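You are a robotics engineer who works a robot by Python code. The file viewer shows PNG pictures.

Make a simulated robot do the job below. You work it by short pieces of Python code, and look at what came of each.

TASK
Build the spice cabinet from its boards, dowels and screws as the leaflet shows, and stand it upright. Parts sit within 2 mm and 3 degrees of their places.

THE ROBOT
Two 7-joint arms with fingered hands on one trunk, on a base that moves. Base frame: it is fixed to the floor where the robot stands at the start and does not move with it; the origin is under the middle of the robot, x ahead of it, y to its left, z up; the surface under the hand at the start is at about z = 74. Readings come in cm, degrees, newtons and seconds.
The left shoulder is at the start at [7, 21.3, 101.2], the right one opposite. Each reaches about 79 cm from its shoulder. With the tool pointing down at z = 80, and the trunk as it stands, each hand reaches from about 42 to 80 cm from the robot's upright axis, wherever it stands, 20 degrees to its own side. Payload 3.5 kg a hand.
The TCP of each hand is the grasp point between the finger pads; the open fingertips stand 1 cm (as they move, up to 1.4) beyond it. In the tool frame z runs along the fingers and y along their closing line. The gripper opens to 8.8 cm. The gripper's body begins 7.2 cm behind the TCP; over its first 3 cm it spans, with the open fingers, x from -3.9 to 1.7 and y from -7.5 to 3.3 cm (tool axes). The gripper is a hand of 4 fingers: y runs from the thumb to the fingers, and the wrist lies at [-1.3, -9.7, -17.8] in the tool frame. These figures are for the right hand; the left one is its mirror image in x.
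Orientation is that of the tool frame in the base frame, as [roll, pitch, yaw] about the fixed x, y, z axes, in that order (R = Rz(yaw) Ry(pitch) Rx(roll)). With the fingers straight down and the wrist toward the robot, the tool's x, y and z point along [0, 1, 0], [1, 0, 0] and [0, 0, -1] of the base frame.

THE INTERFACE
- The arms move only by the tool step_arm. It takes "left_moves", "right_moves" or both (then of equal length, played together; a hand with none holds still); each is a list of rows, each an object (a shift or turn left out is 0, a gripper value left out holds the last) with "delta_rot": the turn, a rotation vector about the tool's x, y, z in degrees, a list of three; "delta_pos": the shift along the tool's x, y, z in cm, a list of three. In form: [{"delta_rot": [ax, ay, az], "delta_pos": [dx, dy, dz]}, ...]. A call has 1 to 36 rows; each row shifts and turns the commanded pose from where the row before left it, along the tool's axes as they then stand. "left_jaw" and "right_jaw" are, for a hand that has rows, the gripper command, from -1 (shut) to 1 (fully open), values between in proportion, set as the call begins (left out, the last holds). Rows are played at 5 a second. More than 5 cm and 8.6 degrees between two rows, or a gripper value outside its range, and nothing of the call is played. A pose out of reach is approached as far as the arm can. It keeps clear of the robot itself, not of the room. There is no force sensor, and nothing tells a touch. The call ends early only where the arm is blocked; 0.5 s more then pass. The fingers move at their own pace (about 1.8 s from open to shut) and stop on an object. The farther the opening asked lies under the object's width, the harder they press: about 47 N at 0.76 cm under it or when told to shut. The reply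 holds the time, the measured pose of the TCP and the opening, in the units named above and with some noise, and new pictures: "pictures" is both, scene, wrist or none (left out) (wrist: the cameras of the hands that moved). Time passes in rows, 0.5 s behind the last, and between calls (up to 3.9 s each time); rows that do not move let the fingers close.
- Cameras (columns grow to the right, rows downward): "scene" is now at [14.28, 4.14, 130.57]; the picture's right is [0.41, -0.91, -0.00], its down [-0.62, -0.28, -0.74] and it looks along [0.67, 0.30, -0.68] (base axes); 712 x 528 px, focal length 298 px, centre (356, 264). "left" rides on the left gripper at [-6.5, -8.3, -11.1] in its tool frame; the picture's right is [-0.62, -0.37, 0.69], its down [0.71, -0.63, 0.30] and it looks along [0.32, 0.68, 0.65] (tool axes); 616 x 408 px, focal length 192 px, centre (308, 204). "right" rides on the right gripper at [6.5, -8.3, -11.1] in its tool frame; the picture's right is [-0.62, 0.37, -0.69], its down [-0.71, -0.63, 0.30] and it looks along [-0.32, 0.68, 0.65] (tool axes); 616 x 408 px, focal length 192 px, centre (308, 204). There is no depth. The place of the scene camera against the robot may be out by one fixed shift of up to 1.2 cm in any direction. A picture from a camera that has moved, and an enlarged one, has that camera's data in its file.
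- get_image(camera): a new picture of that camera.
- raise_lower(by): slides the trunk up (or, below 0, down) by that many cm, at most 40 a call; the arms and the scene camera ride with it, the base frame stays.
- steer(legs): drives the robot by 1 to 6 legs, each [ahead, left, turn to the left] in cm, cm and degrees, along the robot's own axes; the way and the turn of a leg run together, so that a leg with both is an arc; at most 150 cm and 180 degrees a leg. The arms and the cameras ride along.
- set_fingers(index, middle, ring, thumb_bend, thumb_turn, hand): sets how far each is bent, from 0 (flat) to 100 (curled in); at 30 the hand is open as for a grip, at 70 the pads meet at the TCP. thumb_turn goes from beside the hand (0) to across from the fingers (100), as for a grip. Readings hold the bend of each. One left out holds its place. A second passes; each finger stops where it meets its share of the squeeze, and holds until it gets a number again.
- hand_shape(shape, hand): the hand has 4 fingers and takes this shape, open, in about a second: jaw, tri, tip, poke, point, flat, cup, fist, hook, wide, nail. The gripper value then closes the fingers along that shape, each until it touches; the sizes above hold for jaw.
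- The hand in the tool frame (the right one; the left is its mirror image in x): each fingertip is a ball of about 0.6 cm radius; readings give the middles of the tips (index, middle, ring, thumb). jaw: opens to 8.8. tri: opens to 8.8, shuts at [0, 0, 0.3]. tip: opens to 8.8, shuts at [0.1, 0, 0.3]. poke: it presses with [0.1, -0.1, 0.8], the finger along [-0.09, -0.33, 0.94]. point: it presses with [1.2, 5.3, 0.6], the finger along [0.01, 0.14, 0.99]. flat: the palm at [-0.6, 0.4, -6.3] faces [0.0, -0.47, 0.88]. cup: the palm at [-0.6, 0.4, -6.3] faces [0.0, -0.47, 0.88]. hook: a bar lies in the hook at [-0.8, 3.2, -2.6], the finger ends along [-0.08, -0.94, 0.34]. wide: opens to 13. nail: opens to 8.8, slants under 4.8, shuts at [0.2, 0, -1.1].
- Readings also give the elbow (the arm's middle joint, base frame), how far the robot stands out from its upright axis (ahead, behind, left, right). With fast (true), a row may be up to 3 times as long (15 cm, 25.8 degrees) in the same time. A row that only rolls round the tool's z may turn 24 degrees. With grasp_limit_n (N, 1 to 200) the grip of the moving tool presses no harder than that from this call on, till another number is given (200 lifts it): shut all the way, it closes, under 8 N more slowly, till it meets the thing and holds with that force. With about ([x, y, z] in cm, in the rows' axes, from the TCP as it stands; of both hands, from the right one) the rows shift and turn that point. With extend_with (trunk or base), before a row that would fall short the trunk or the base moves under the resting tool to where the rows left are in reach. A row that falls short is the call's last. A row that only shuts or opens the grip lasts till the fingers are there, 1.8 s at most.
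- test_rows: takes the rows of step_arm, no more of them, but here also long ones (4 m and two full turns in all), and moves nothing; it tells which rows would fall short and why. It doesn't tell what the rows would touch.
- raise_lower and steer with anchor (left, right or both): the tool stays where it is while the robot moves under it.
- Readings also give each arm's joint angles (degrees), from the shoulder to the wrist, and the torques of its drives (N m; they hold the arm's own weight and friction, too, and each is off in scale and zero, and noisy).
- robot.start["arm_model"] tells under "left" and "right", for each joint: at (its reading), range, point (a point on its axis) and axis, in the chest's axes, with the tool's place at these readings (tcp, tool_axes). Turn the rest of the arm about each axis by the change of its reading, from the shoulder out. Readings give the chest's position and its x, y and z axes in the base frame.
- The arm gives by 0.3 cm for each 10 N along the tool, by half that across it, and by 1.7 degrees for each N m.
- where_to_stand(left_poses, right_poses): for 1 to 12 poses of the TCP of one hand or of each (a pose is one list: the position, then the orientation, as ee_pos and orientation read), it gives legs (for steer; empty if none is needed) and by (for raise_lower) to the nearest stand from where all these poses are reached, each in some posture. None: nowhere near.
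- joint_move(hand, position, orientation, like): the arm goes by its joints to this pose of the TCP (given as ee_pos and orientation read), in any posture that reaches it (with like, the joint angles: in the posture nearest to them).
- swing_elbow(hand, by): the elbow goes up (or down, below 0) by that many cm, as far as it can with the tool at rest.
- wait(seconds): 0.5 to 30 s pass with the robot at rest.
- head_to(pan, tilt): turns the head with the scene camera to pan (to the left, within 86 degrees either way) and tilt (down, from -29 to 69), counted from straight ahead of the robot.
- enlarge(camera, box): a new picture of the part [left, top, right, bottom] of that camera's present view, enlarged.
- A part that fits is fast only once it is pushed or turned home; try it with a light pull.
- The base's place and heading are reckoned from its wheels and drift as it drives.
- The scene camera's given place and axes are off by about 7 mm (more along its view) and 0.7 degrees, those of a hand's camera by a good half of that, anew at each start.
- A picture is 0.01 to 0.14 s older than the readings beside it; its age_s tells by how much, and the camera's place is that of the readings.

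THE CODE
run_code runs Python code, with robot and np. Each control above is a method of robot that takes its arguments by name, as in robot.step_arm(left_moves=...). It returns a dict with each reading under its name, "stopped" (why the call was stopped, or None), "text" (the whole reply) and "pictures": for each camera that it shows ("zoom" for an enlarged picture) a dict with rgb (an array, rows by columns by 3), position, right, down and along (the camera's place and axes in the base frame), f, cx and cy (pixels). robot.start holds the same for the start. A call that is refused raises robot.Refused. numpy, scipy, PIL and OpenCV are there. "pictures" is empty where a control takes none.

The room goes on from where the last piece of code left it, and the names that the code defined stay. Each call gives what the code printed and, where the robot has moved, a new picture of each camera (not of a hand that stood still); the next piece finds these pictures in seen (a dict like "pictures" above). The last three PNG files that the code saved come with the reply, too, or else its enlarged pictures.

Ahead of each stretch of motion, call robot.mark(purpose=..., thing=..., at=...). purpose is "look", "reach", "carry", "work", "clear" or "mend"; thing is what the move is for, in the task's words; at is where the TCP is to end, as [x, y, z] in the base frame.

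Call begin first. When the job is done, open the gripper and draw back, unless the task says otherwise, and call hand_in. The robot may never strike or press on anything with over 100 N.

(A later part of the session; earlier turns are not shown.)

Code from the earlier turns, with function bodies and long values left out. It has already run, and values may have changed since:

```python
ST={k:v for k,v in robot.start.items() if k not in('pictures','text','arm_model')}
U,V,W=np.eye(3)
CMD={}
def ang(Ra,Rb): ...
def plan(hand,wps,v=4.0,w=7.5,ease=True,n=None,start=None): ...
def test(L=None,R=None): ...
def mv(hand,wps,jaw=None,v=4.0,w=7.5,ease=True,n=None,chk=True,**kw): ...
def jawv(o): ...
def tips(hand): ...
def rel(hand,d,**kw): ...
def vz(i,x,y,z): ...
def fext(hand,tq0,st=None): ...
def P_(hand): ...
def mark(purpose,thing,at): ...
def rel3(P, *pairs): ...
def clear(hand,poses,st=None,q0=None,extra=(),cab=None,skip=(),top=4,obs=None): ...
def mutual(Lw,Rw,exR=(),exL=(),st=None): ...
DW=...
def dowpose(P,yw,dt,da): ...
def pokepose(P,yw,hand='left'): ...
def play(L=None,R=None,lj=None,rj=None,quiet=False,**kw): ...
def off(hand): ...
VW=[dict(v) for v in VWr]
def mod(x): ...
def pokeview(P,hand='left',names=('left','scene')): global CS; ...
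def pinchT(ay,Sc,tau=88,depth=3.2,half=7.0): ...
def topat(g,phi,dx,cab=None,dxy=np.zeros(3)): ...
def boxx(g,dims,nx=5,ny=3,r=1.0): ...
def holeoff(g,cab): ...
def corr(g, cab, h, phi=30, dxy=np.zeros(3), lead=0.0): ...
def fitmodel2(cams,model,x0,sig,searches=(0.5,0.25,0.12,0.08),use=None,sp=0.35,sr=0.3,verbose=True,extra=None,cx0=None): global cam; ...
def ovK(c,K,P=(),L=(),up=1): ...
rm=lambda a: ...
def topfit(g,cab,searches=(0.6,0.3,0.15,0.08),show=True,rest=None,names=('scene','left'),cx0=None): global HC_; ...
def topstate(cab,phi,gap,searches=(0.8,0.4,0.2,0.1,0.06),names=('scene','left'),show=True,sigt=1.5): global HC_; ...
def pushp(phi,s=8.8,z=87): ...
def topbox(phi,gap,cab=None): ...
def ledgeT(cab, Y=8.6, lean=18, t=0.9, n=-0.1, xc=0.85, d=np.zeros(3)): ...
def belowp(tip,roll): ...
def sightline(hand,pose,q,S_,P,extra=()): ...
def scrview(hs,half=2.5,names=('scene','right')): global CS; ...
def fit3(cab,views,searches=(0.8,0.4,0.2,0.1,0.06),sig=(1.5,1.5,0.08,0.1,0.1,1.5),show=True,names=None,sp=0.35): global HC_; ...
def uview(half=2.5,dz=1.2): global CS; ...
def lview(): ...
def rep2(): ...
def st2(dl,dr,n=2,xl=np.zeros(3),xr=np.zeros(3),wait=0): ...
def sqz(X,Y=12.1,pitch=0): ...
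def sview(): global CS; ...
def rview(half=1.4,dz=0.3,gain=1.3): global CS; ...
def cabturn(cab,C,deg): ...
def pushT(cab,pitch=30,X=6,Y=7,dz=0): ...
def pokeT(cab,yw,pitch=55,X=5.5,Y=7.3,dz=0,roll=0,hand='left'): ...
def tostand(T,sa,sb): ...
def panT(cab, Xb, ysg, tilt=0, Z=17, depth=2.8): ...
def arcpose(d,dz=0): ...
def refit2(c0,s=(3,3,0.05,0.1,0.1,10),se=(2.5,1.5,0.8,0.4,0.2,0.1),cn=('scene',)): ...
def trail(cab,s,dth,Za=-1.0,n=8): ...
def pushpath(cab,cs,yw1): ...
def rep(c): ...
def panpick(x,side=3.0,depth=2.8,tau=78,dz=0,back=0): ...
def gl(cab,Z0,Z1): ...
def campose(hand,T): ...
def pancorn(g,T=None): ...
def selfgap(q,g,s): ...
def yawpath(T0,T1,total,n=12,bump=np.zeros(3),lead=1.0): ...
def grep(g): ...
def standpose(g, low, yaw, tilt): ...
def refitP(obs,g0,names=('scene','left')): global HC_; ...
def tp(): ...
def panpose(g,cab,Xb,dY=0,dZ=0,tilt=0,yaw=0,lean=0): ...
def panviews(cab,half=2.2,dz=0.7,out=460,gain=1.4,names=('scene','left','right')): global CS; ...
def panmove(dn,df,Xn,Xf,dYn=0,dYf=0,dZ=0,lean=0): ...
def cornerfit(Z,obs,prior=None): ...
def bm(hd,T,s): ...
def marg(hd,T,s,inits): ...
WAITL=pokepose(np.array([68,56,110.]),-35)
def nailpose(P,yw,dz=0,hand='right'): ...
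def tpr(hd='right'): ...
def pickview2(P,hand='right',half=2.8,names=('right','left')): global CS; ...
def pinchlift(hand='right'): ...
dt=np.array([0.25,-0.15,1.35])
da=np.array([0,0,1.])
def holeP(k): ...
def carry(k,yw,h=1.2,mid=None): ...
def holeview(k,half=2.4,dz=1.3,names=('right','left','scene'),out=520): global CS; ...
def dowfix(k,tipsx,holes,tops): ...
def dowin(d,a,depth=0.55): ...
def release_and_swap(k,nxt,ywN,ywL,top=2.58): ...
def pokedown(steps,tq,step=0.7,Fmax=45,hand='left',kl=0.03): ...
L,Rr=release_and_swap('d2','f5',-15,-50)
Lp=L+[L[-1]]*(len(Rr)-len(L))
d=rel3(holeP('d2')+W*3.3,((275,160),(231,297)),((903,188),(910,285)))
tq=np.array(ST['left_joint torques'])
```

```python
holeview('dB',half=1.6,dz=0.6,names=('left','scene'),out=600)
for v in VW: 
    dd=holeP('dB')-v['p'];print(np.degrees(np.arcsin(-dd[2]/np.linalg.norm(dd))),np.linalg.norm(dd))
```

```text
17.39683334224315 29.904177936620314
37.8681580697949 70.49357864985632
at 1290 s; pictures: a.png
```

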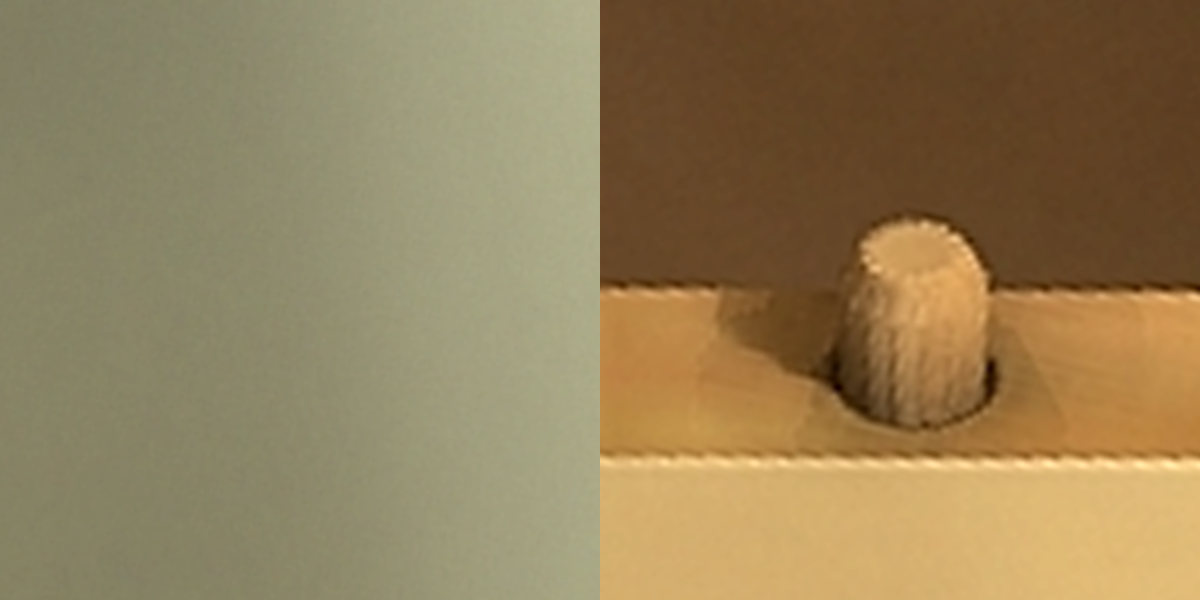

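```python
pokedown(1,tq,0.6,Fmax=50);holeview('d2',half=1.6,dz=0.6,names=('left','scene'),out=600)
```

```text
cmd z 99.12 tip [ 72.45  45.18 101.48] F [-0.4  1.4 47. ] [-0.22, 0.11, 0.31]
at 1291 s; pictures: scene, a.png
```

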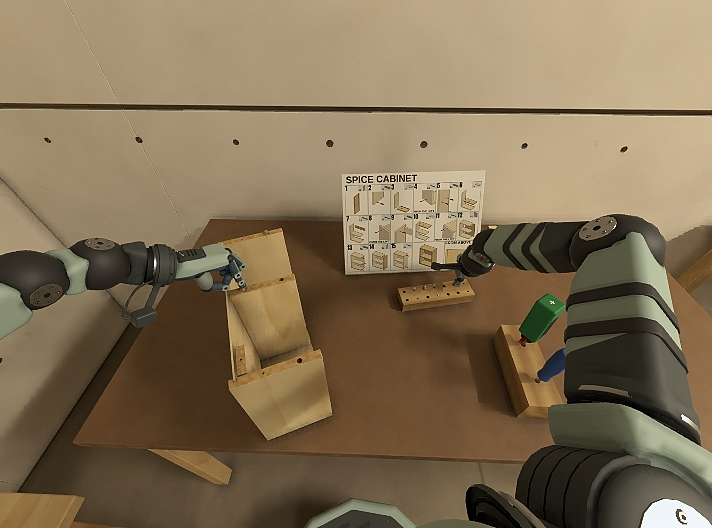

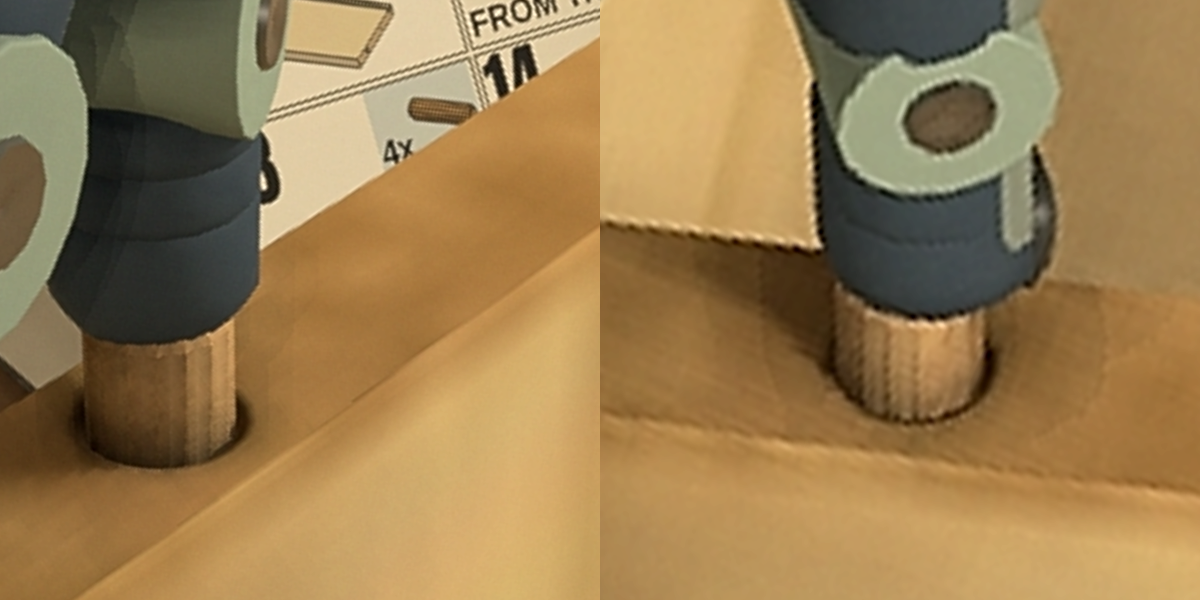

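```python
p,R=CMD['left'];mark('clear','dowel',WAITL[0])
L=plan('left',[(p+W*5.5,R),(p+W*8.5+np.array([-0.5,1.5,0]),R),WAITL],v=3.5,w=7.5);print(len(L))
play(L=L)
holeview('d2',half=1.6,dz=0.6,names=('left','scene'),out=600);import shutil;shutil.copy('a.png','b.png')
for v in VW: 
    dd=holeP('d2')-v['p'];print(np.degrees(np.arcsin(-dd[2]/np.linalg.norm(dd))),np.linalg.norm(dd))
pickview2(DW['f5'])
```

```text
7
left at [ 68.42  56.   110.28] dev [ 0.52 -0.35 -0.52] rot [0.3 0.5 0.5] open 0.0 q [124, 52, 69, 94, 33, -33, -80]
40.0621000096416 27.46505372074361
46.79796098856042 59.242041894575614
tips [[97.46 -3.57 80.67]
 [94.39 -2.82 80.58]] mid [95.92 -3.2  80.62] P [95.89 -3.36 78.7 ]
at 1293 s; pictures: scene, left, b.png, a.png
```

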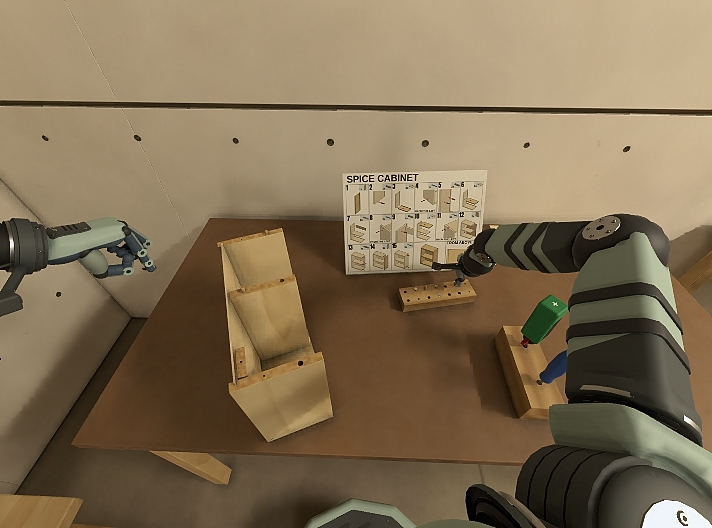

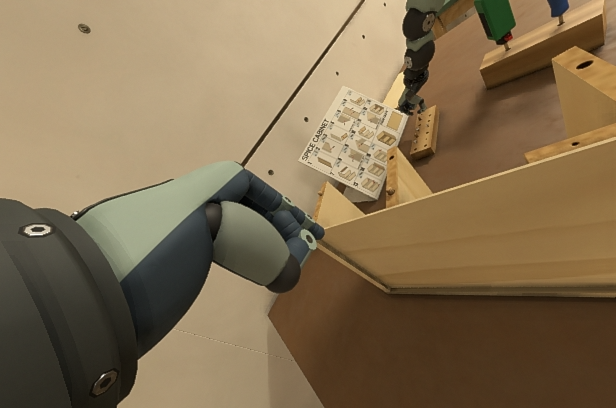

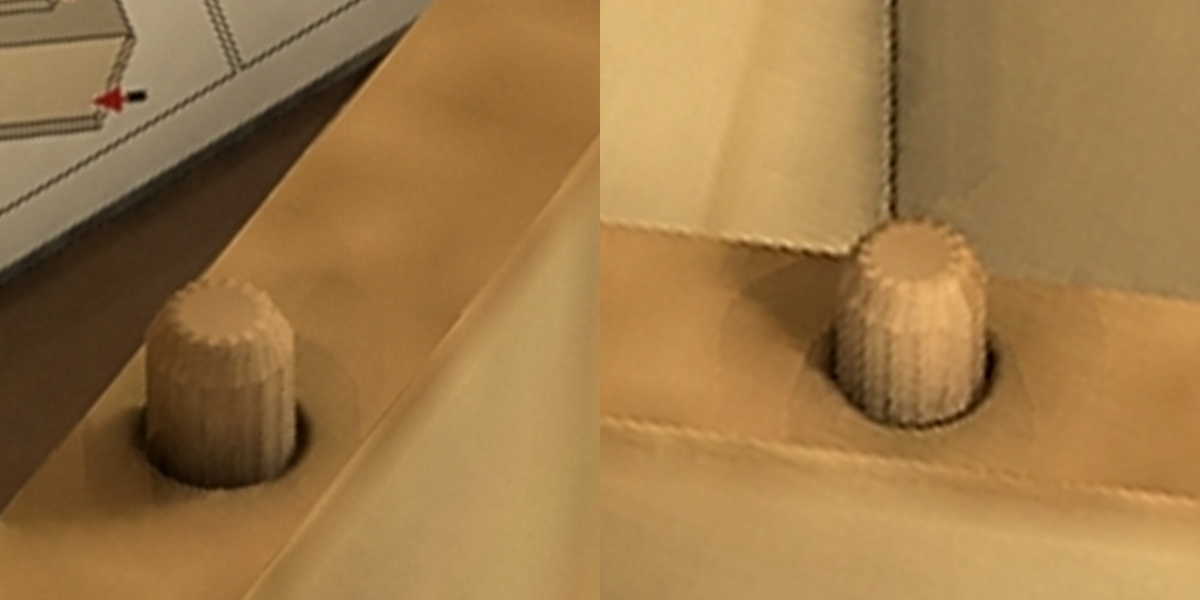

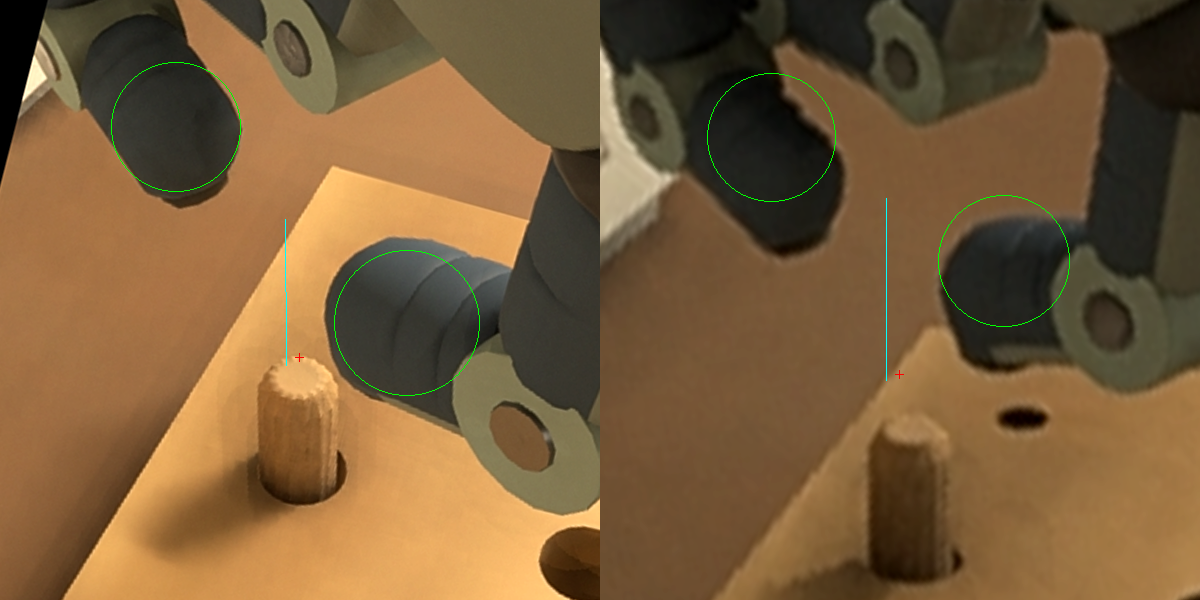

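```python
Pd=(vz(0,300,378,78.7)+vz(0,301,478,77.25))/2;m=tips('right')[[0,3]].mean(0);print(Pd,m,Pd-m)
# last time: dowel-mid = (-0.29,0.06), corrected by (-0.15,0.06)
d=(Pd-m)*[1,1,0]-np.array([-0.14,0,0]);print(d)
mark('reach','dowel',P_('right')[0]+d-W*2.35)
p,R=CMD['right']
play(R=[(p+d-W*1.3,R),(p+d-W*2.42,R)],quiet=True);tpr('right')
pinchlift()
```

```text
[95.7  -3.12 77.97] [95.92 -3.2  80.62] [-0.22  0.08 -2.65]
[-0.08  0.08 -0.  ]
1293.6 1.94 [[0.24, 1.52, -1.18], [-0.69, -0.27, -3.98], [-2.1, -0.63, -4.58], [0.16, -1.64, -1.07]] [71.0, 93.0, 95.0, 50.0, 100.0]
1295.8 0.3 [[0.23, 0.57, -1.01], [-0.68, -0.14, -4.72], [-2.11, -0.49, -5.25], [0.26, -1.01, -1.16]] [75.0, 99.0, 100.0, 50.0, 100.0]
1297.3 0.3 [[0.23, 0.57, -1.01], [-0.77, -0.22, -4.76], [-2.09, -0.36, -5.36], [0.26, -1.01, -1.16]] [75.0, 100.0, 100.0, 50.0, 100.0]
at 1297 s; pictures: scene, right, a.png
```

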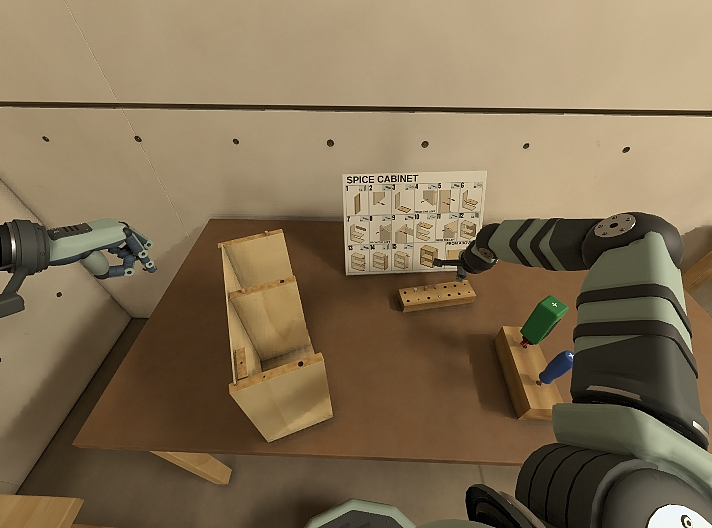

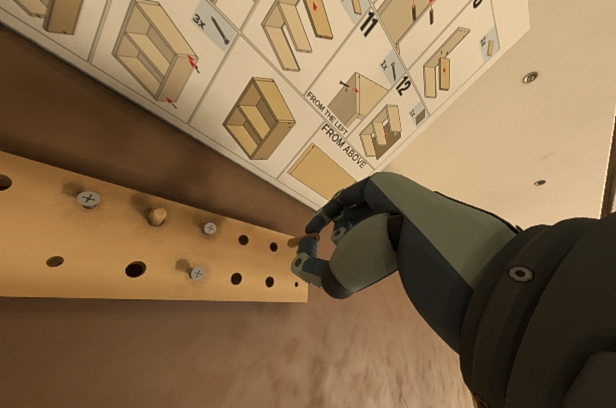

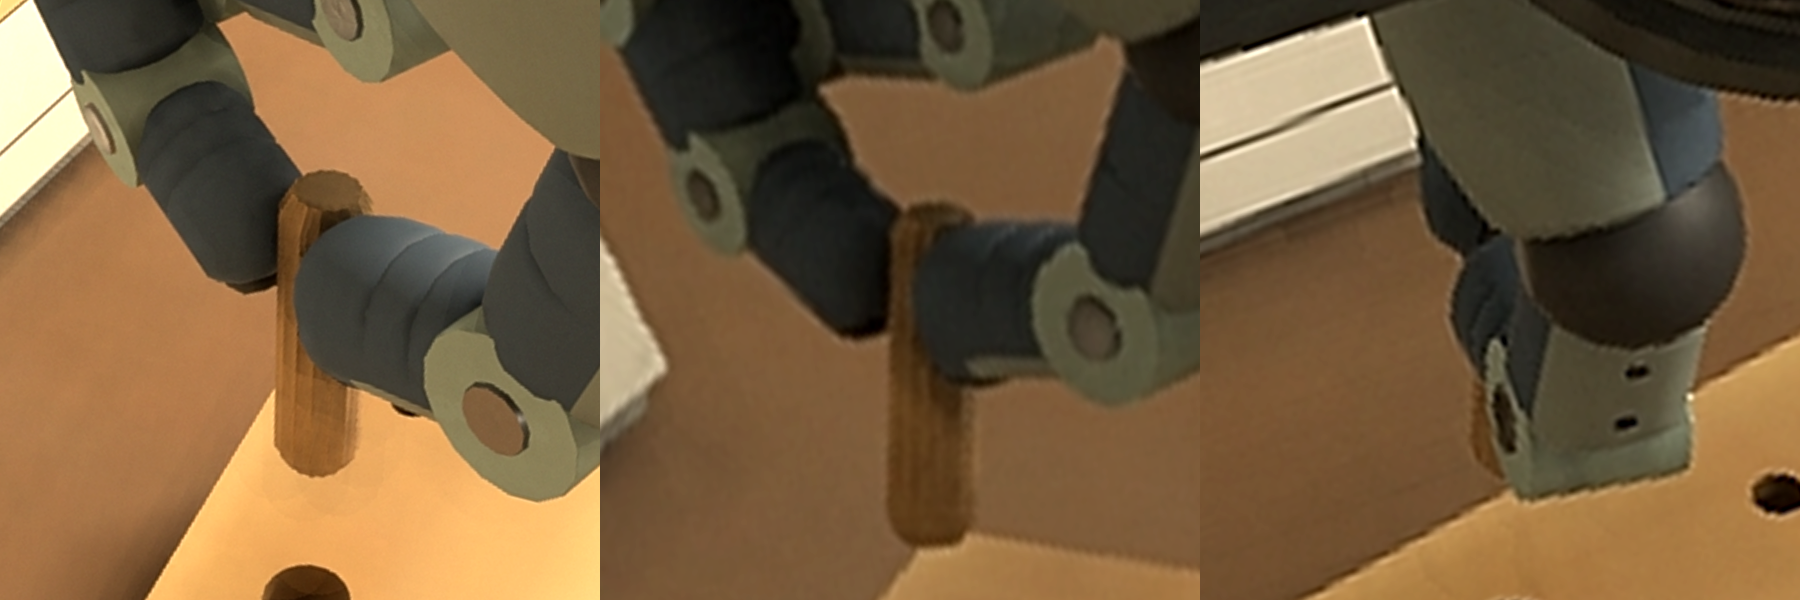

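```python
Rr=carry('d1',45)
if test(R=Rr):
    play(R=Rr);holeview('d1',half=2.8,dz=1.8)
```

```text
right ikerr 0.0 [(2.8, 'leaf', 'hand', 0), (4.5, 'shelf', 'dowel', 13), (11.0, 'back', 'dowel', 13), (11.8, 'drv', 'palm2', 0)] q [135, 21, 62, 101, 55, -6, -23]
mutual (13.7, 'hand', 'hand', 16)
19
test: every row is in reach
right at [ 75.41  38.56 102.99] dev [ 0.42 -0.38 -0.71] rot [ 0.1  0.4 -0.3] open 0.3 q [136, 18, 52, 104, 42, -4, -21]
at 1301 s; pictures: scene, right, a.png
```

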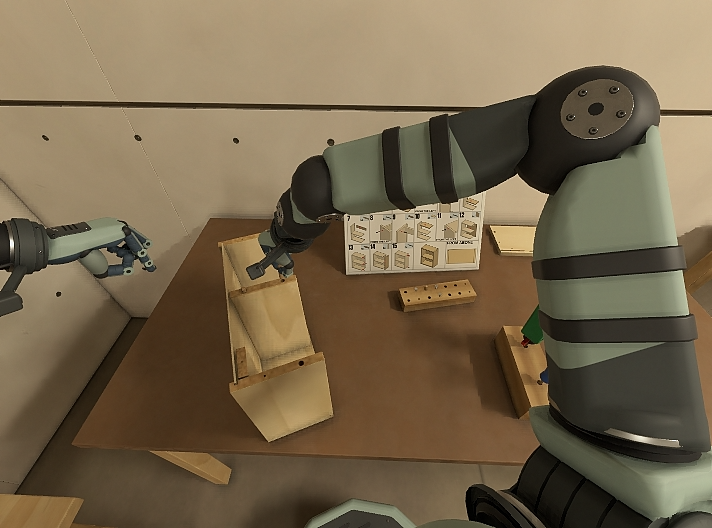

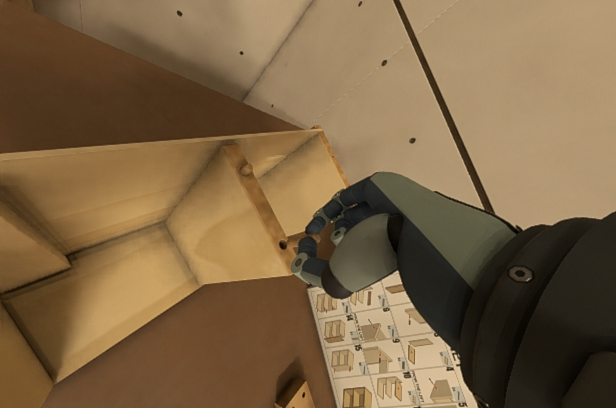

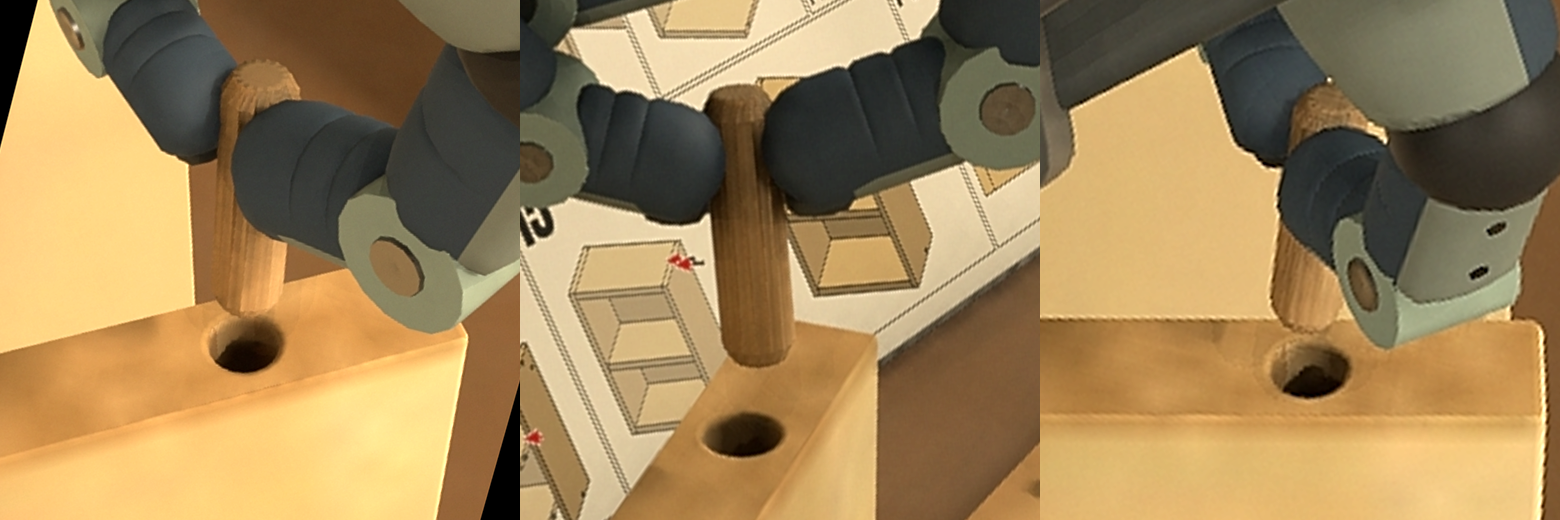

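```python
d,a=dowfix('d1',[(246,294),(759,349),(1304,307)],[(246,344),(744,435),(1311,370)],[(261,78),(738,97),(1328,103)])
T1=dowin(d,a);print(T1[0]-CMD['right'][0],ang(T1[1],CMD['right'][1]))
```

```text
rel [ 0.22  0.01 -1.18] res [ 0.01  0.02 -0.    0.   -0.   -0.02]
axis [ 0.14 -0.04  0.99]
[ 0.03  0.07 -0.8 ] 8.198196904230867
at 1301 s; pictures: none, as the robot has not moved
```

```python
mark('work','dowel',T1[0]-W*1.0)
mv('right',[T1],n=2);holeview('d1',half=2.8,dz=1.5)
```

```text
right at [ 75.44  38.61 102.  ] dev [ 0.42 -0.4  -0.9 ] rot [-0.   0.4 -0.2] open 0.3 q [138, 13, 51, 108, 44, 4, -19]
at 1303 s; pictures: scene, right, a.png
```

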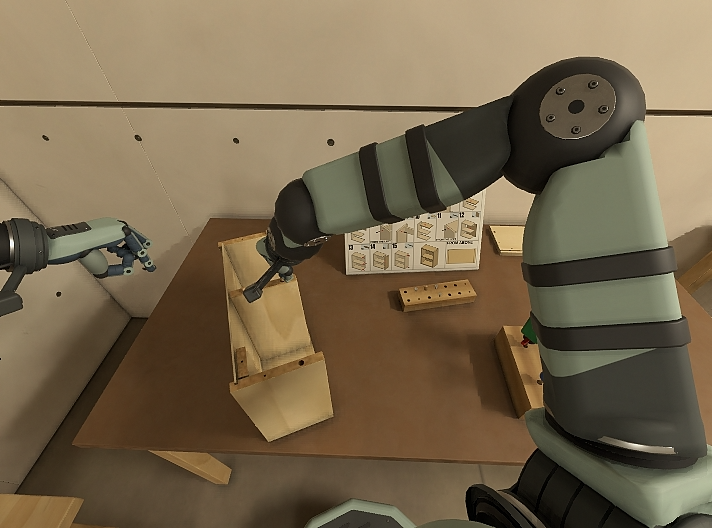

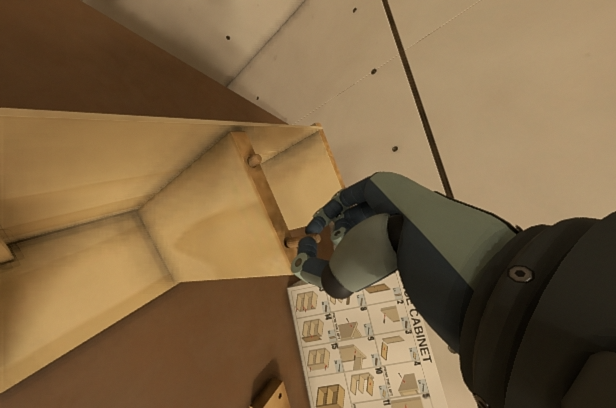

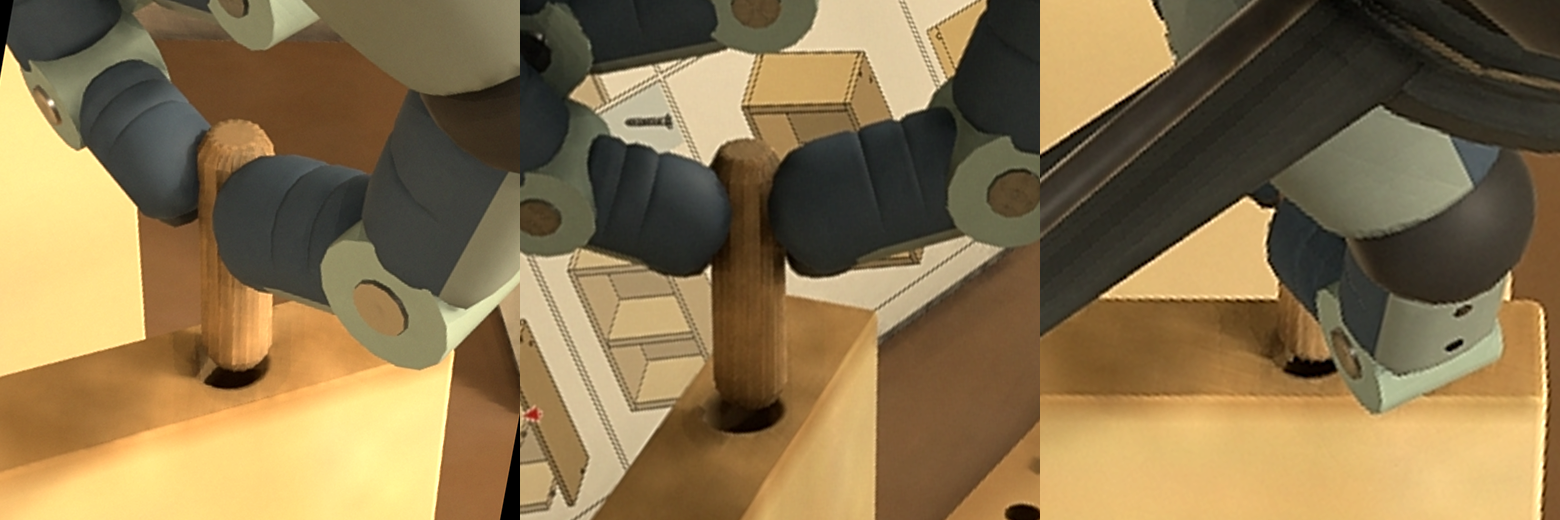

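```python
d=rel3(holeP('d1'),((238,350),(232,361)),((750,392),(744,412)))
tq=np.array(ST['right_joint torques']);p,R=CMD['right'];p=p+d*[1,1,0]
play(R=[(p-W*0.4,R),(p-W*0.8,R)],quiet=True);print(fext('right',tq),P_('right')[0])
for i in range(3):
    F=fext('right',tq)
    if F[2]>4.5: break
    rel('right',-W*0.25,n=1,quiet=True);print(fext('right',tq),P_('right')[0])
holeview('d1',half=2.8,dz=1.3)
```

```text
rel [ 0.04  0.07 -0.22] res [-0.    0.02 -0.01 -0.02]
[0.53 0.61 3.56] [ 75.5   38.62 101.45]
[-0.44 -0.28  5.02] [ 75.48  38.84 101.15]
at 1304 s; pictures: scene, right, a.png
```

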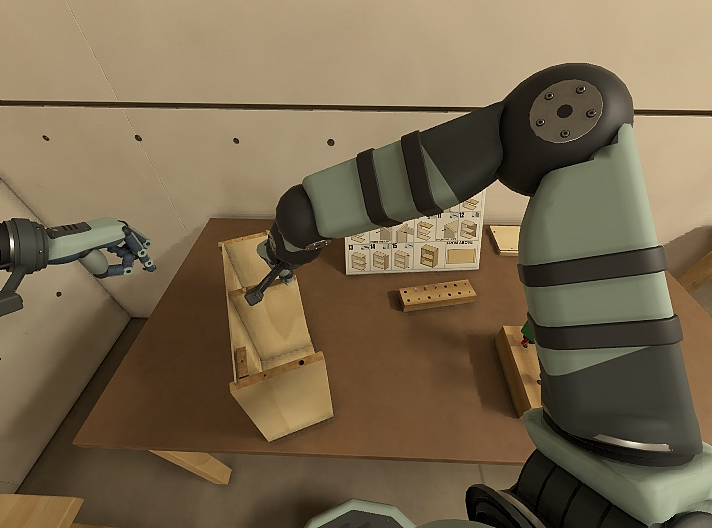

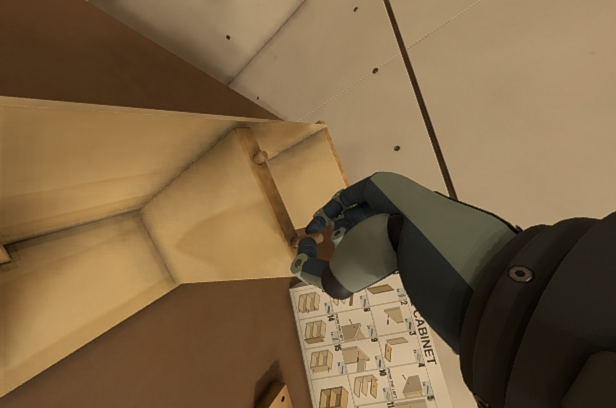

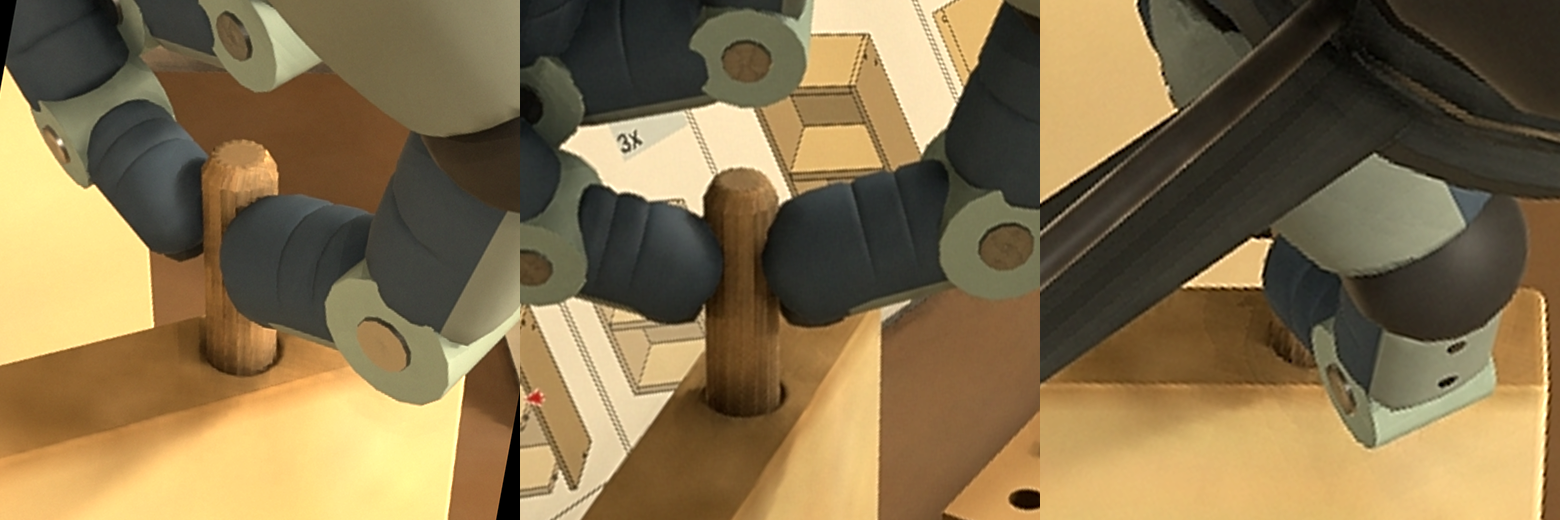

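```python
DW['f2']=DW['f2']+np.array([-0.2,0.12,0])
mark('clear','dowel',P_('right')[0]+W*4)
L,Rr=release_and_swap('d1','f2',-15,-50)
TL=pokepose(holeP('d1')+np.array([0.4,0.2,2.58+0.9]),-50);TLc=(TL[0]-off('left'),TL[1]);L=plan('left',[(TLc[0]+W*2.5,TLc[1]),TLc],v=3,w=7)
L=[CMD['left']]*max(0,min(8,len(Rr)-len(L)))+L;mutual(L,Rr)
n=max(len(L),len(Rr));Lp=L+[L[-1]]*(n-len(L));Rp=Rr+[Rr[-1]]*(n-len(Rr));print(len(L),len(Rr));tpr('right')
if test(Lp,Rp) and ST['right_opening']>1.6 if 'right_opening' in ST else True:
    mark('reach','dowel',Rr[-1][0])
    play(L=Lp,R=Rp,rj=jawv(1.9));pokeview(holeP('d1')+W*2.6)
```

```text
mutual (13.7, 'hand', 'hand', 1)
right ikerr 0.0 [(4.9, 'leaf', 'hand', 9), (6.5, 'shelf', 'tcp', 0), (14.3, 'bot', 'hand', 0), (15.5, 'top', 'cam', 0)] q [128, 49, 33, 96, 51, 16, -15]
mutual (13.7, 'hand', 'hand', 1)
17 17
1305.8 2.28 [[0.07, 1.71, -1.0], [-0.76, -0.26, -3.99], [-2.08, -0.66, -4.71], [0.16, -1.72, -1.19]] [71.0, 93.0, 95.0, 50.0, 100.0]
test: every row is in reach
left at [ 75.49  38.75 104.78] dev [ 0.63 -0.34 -0.74] rot [0.5 0.4 0.6] open 0.0 q [110, 27, 74, 87, 24, -27, -79]
right at [93.65  5.12 79.36] dev [ 0.01 -0.82 -0.85] rot [-0.1  0.2 -0.5] open 1.86 q [109, 42, 27, 84, 37, 18, -6]
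tip [[ 75.44  38.56 104.46]]
at 1310 s; pictures: scene, right, left, a.png
```

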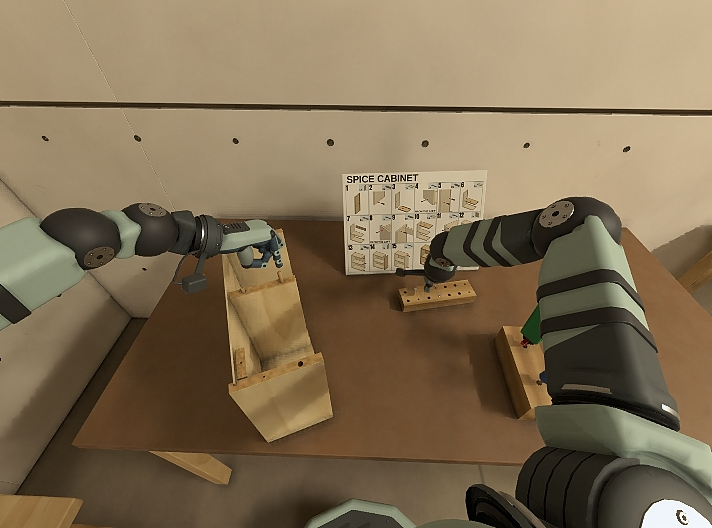

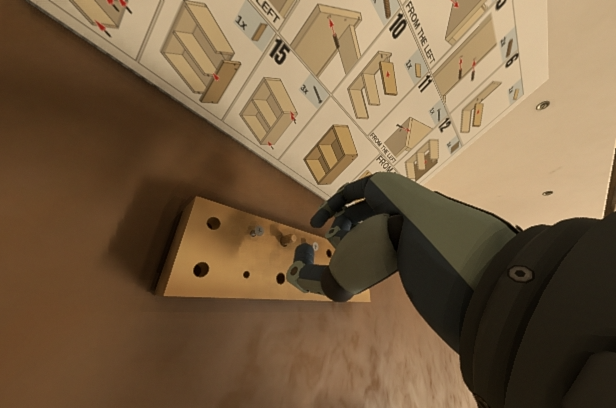

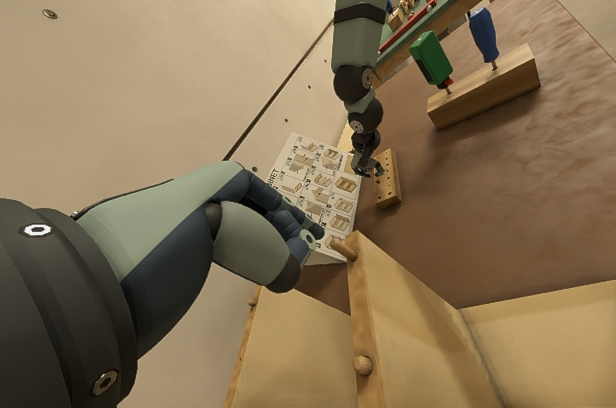

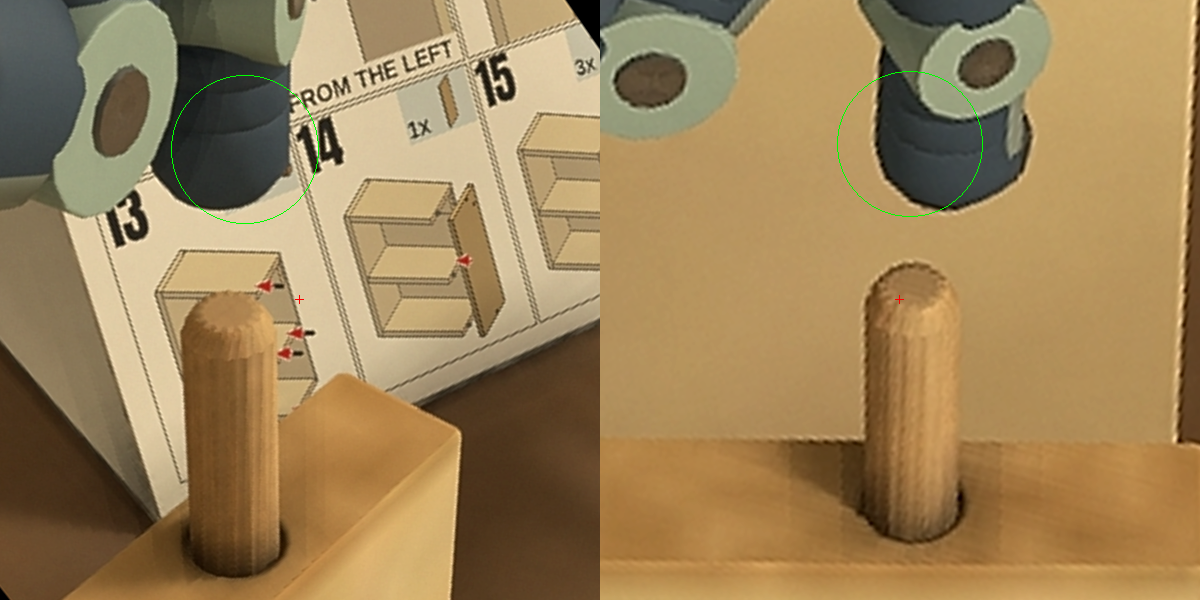

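```python
d=rel3(holeP('d1')+W*3.3,((220,140),(229,312)),((947,140),(912,286)))
mark('work','dowel',P_('left')[0]+d*[1,1,0]-W*2.4)
rel('left',d*[1,1,0]+W*(d[2]+0.6+0.3),n=1,quiet=True);tq=np.array(ST['left_joint torques']);print(tips('left')[0])
pokedown(6,tq,0.9,Fmax=39);holeview('d1',half=1.6,dz=0.6,names=('left','scene'),out=600)
```

```text
rel [-0.4   0.14 -1.43] res [-0.01 -0.01 -0.    0.01]
[ 75.01  38.71 104.05]
  cmd z 104.09 tip [ 75.    38.65 103.42] F [ 0.3 -0.2  5.7] [-0.17, 0.04, 0.26]
  cmd z 103.19 tip [ 74.88  38.56 102.95] F [-0.5  0.6 13.2] [-0.3, 0.0, 0.3]
  cmd z 102.29 tip [ 75.08  38.42 102.59] F [-0.1  0.1 19.7] [-0.3, 0.0, 0.3]
  cmd z 101.39 tip [ 75.19  38.65 102.37] F [-1.7  1.6 28.7] [-0.22, -0.06, 0.14]
  cmd z 100.49 tip [ 75.06  38.44 102.01] F [-1.6  2.  36.2] [-0.28, 0.19, 0.34]
  cmd z 99.59 tip [ 75.05  38.63 101.75] F [-0.6  0.1 44.4] [-0.23, -0.09, 0.19]
at 1315 s; pictures: scene, left, a.png
```

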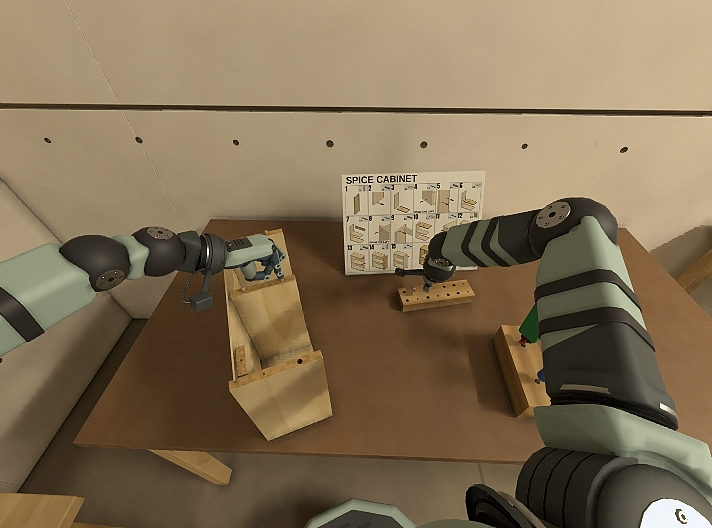

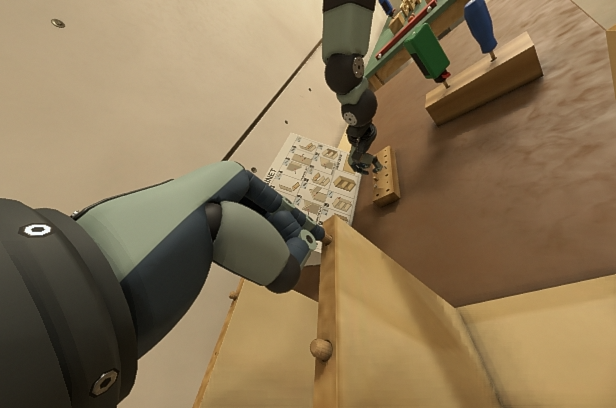

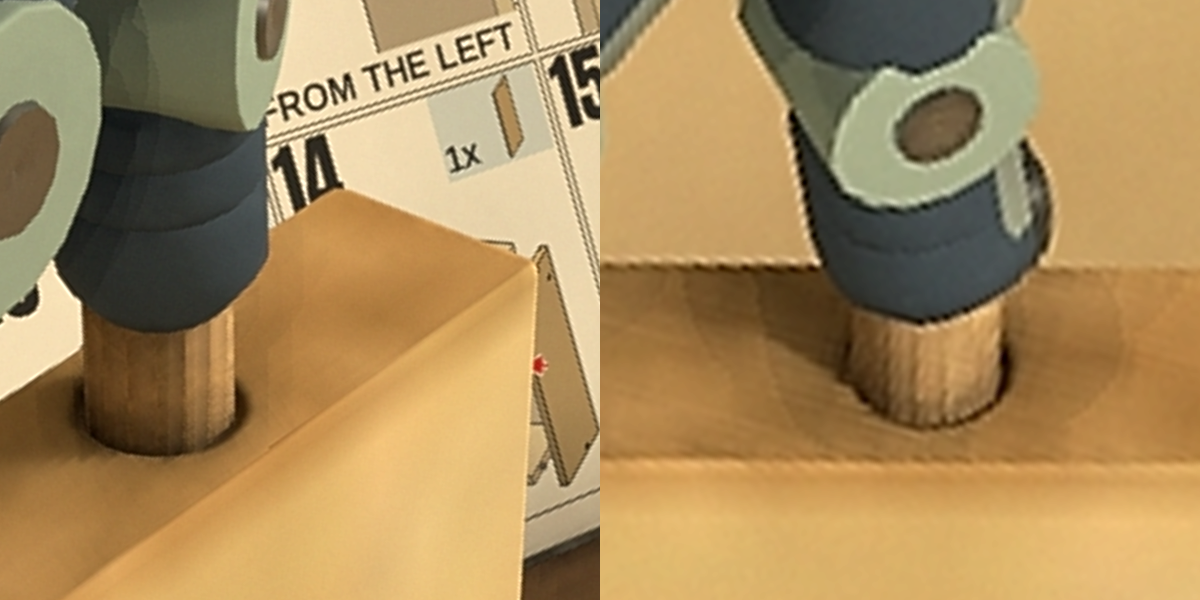

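```python
W2=pokepose(np.array([60,50,109.]),-72)
p,R=CMD['left'];mark('clear','dowel',W2[0])
L=plan('left',[(p+W*5.5,R),(p+W*8.5+np.array([-2,1.5,0]),R),W2],v=3.5,w=7.5);print(len(L));clear('left',L[2:])
for yw in (90,100,110,120):
    T=dowpose(holeP('dT')+W*1.2,yw,dt,da);print(yw,marg('right',T,None,[ST['right_joint angles'],[135,18,52,104,42,-4,-21]]));mutual([W2],[T]*3)
if test(L=L):
    play(L=L)
    holeview('d1',half=1.6,dz=0.6,names=('left','scene'),out=600);shutil.copy('a.png','b.png')
    for v in VW: 
        dd=holeP('d1')-v['p'];print(np.degrees(np.arcsin(-dd[2]/np.linalg.norm(dd))),np.linalg.norm(dd))
    pickview2(DW['f2'])
```

```text
9
left ikerr 0.0 [(5.9, 'shelf', 'tcp', 0), (7.3, 'back', 'tcp', 3), (9.9, 'rail', 'tcp', 4), (12.5, 'top', 'tcp', 5)] q [126, 49, 62, 95, 28, -63, -99]
90 (9, array([131.2 ,  41.85,  72.7 , 134.57,  43.56,  -8.84, -51.93]))
mutual (13.0, 'hand', 'hand', 2)
100 (13, array([130.37,  42.42,  70.95, 131.3 ,  39.95, -15.2 , -63.34]))
mutual (12.8, 'hand', 'hand', 2)
110 (16, array([130.09,  41.73,  68.82, 127.71,  36.79, -22.15, -73.67]))
mutual (12.6, 'hand', 'hand', 0)
120 (20, array([130.28,  39.95,  66.35, 123.93,  33.97, -29.41, -83.13]))
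mutual (12.4, 'hand', 'hand', 0)
test: every row is in reach
left at [ 60.77  49.96 109.42] dev [ 0.64 -0.38 -0.38] rot [0.4 0.3 0.4] open 0.0 q [125, 49, 64, 95, 31, -61, -100]
28.53835928887619 35.456984977872
47.21284120460978 58.71084038618313
tips [[95.25  5.04 80.45]
 [92.16  5.93 80.71]] mid [93.71  5.48 80.58] P [93.61  5.43 78.7 ]
at 1317 s; pictures: scene, left, b.png, a.png
```

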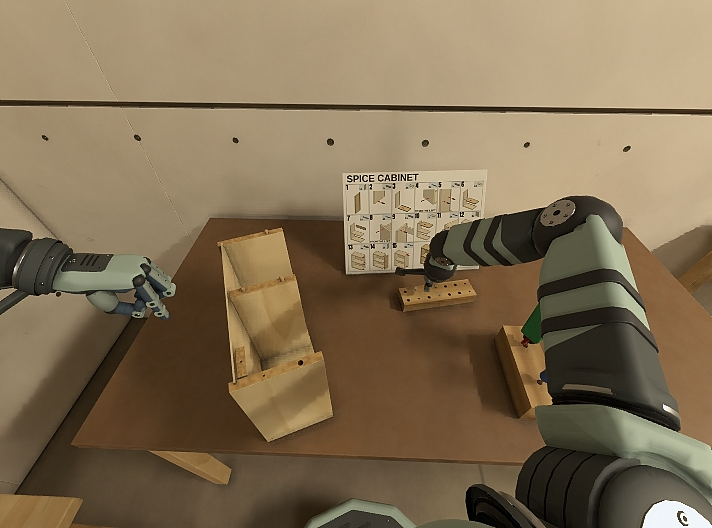

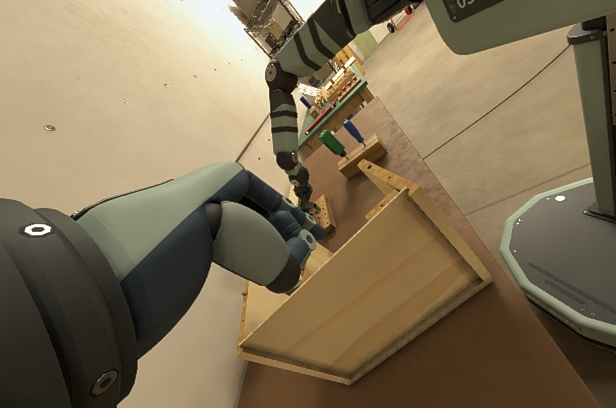

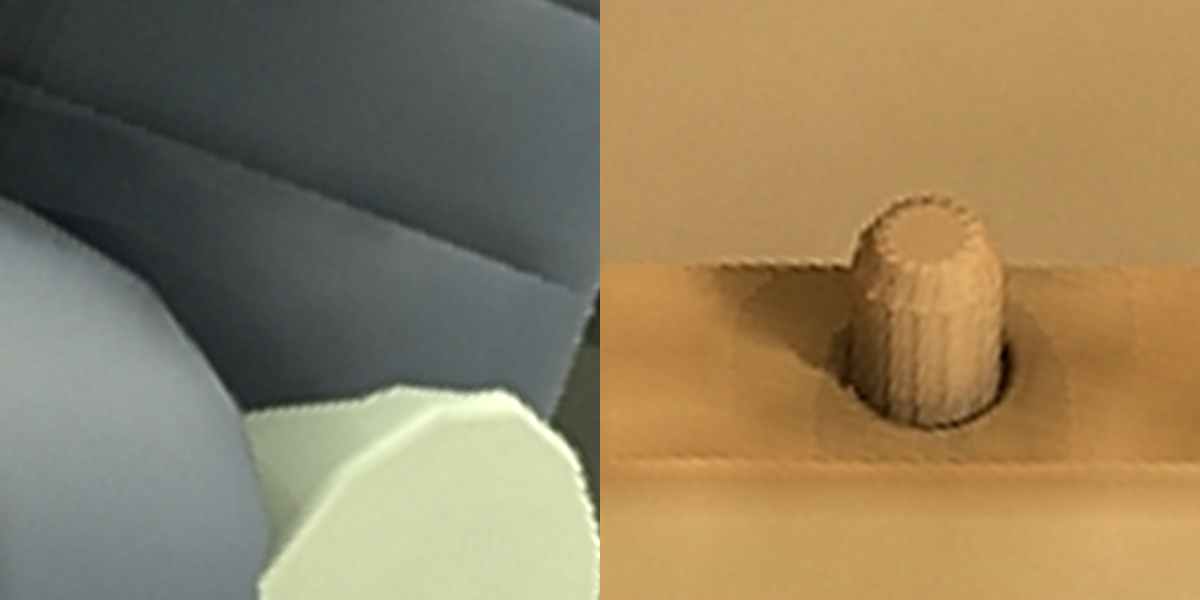

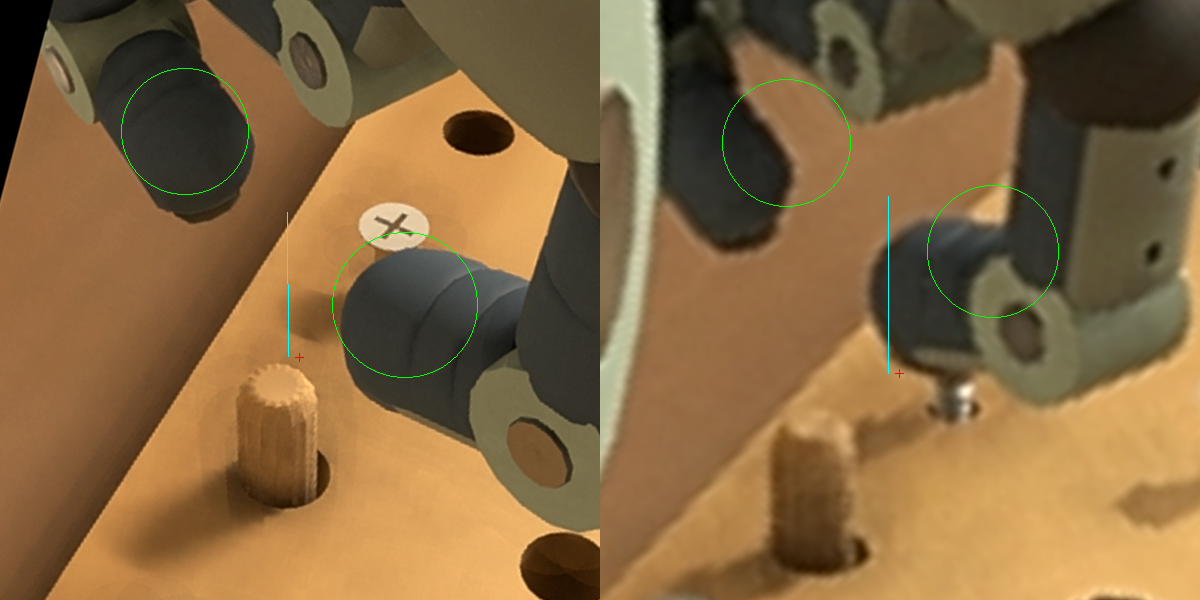

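```python
Pd=(vz(0,277,385,78.7)+vz(0,278,481,77.25))/2;m=tips('right')[[0,3]].mean(0);print(Pd,m,Pd-m)
d=(Pd-m)*[1,1,0]-np.array([-0.12,0.0,0])+np.array([0,-0.03,0]);print(d)
mark('reach','dowel',P_('right')[0]+d-W*2.35)
p,R=CMD['right']
play(R=[(p+d-W*1.3,R),(p+d-W*2.38,R)],quiet=True);tpr('right')
pinchlift()
```

```text
[93.57  5.85 77.97] [93.71  5.48 80.58] [-0.14  0.37 -2.61]
[-0.02  0.34  0.  ]
1317.6 1.86 [[0.18, 1.61, -0.97], [-0.68, -0.32, -3.87], [-2.13, -0.63, -4.58], [0.21, -1.61, -1.22]] [71.0, 93.0, 95.0, 50.0, 100.0]
1320.7 0.01 [[0.39, 0.14, -1.03], [-0.67, -0.39, -4.47], [-2.13, -0.47, -5.14], [0.26, -0.81, -1.16]] [76.0, 97.0, 99.0, 50.0, 100.0]
1322.2 0.01 [[0.39, 0.14, -1.03], [-0.65, -0.19, -4.7], [-2.13, -0.42, -5.32], [0.27, -0.61, -1.23]] [76.0, 99.0, 100.0, 53.0, 100.0]
at 1322 s; pictures: scene, right, a.png
```

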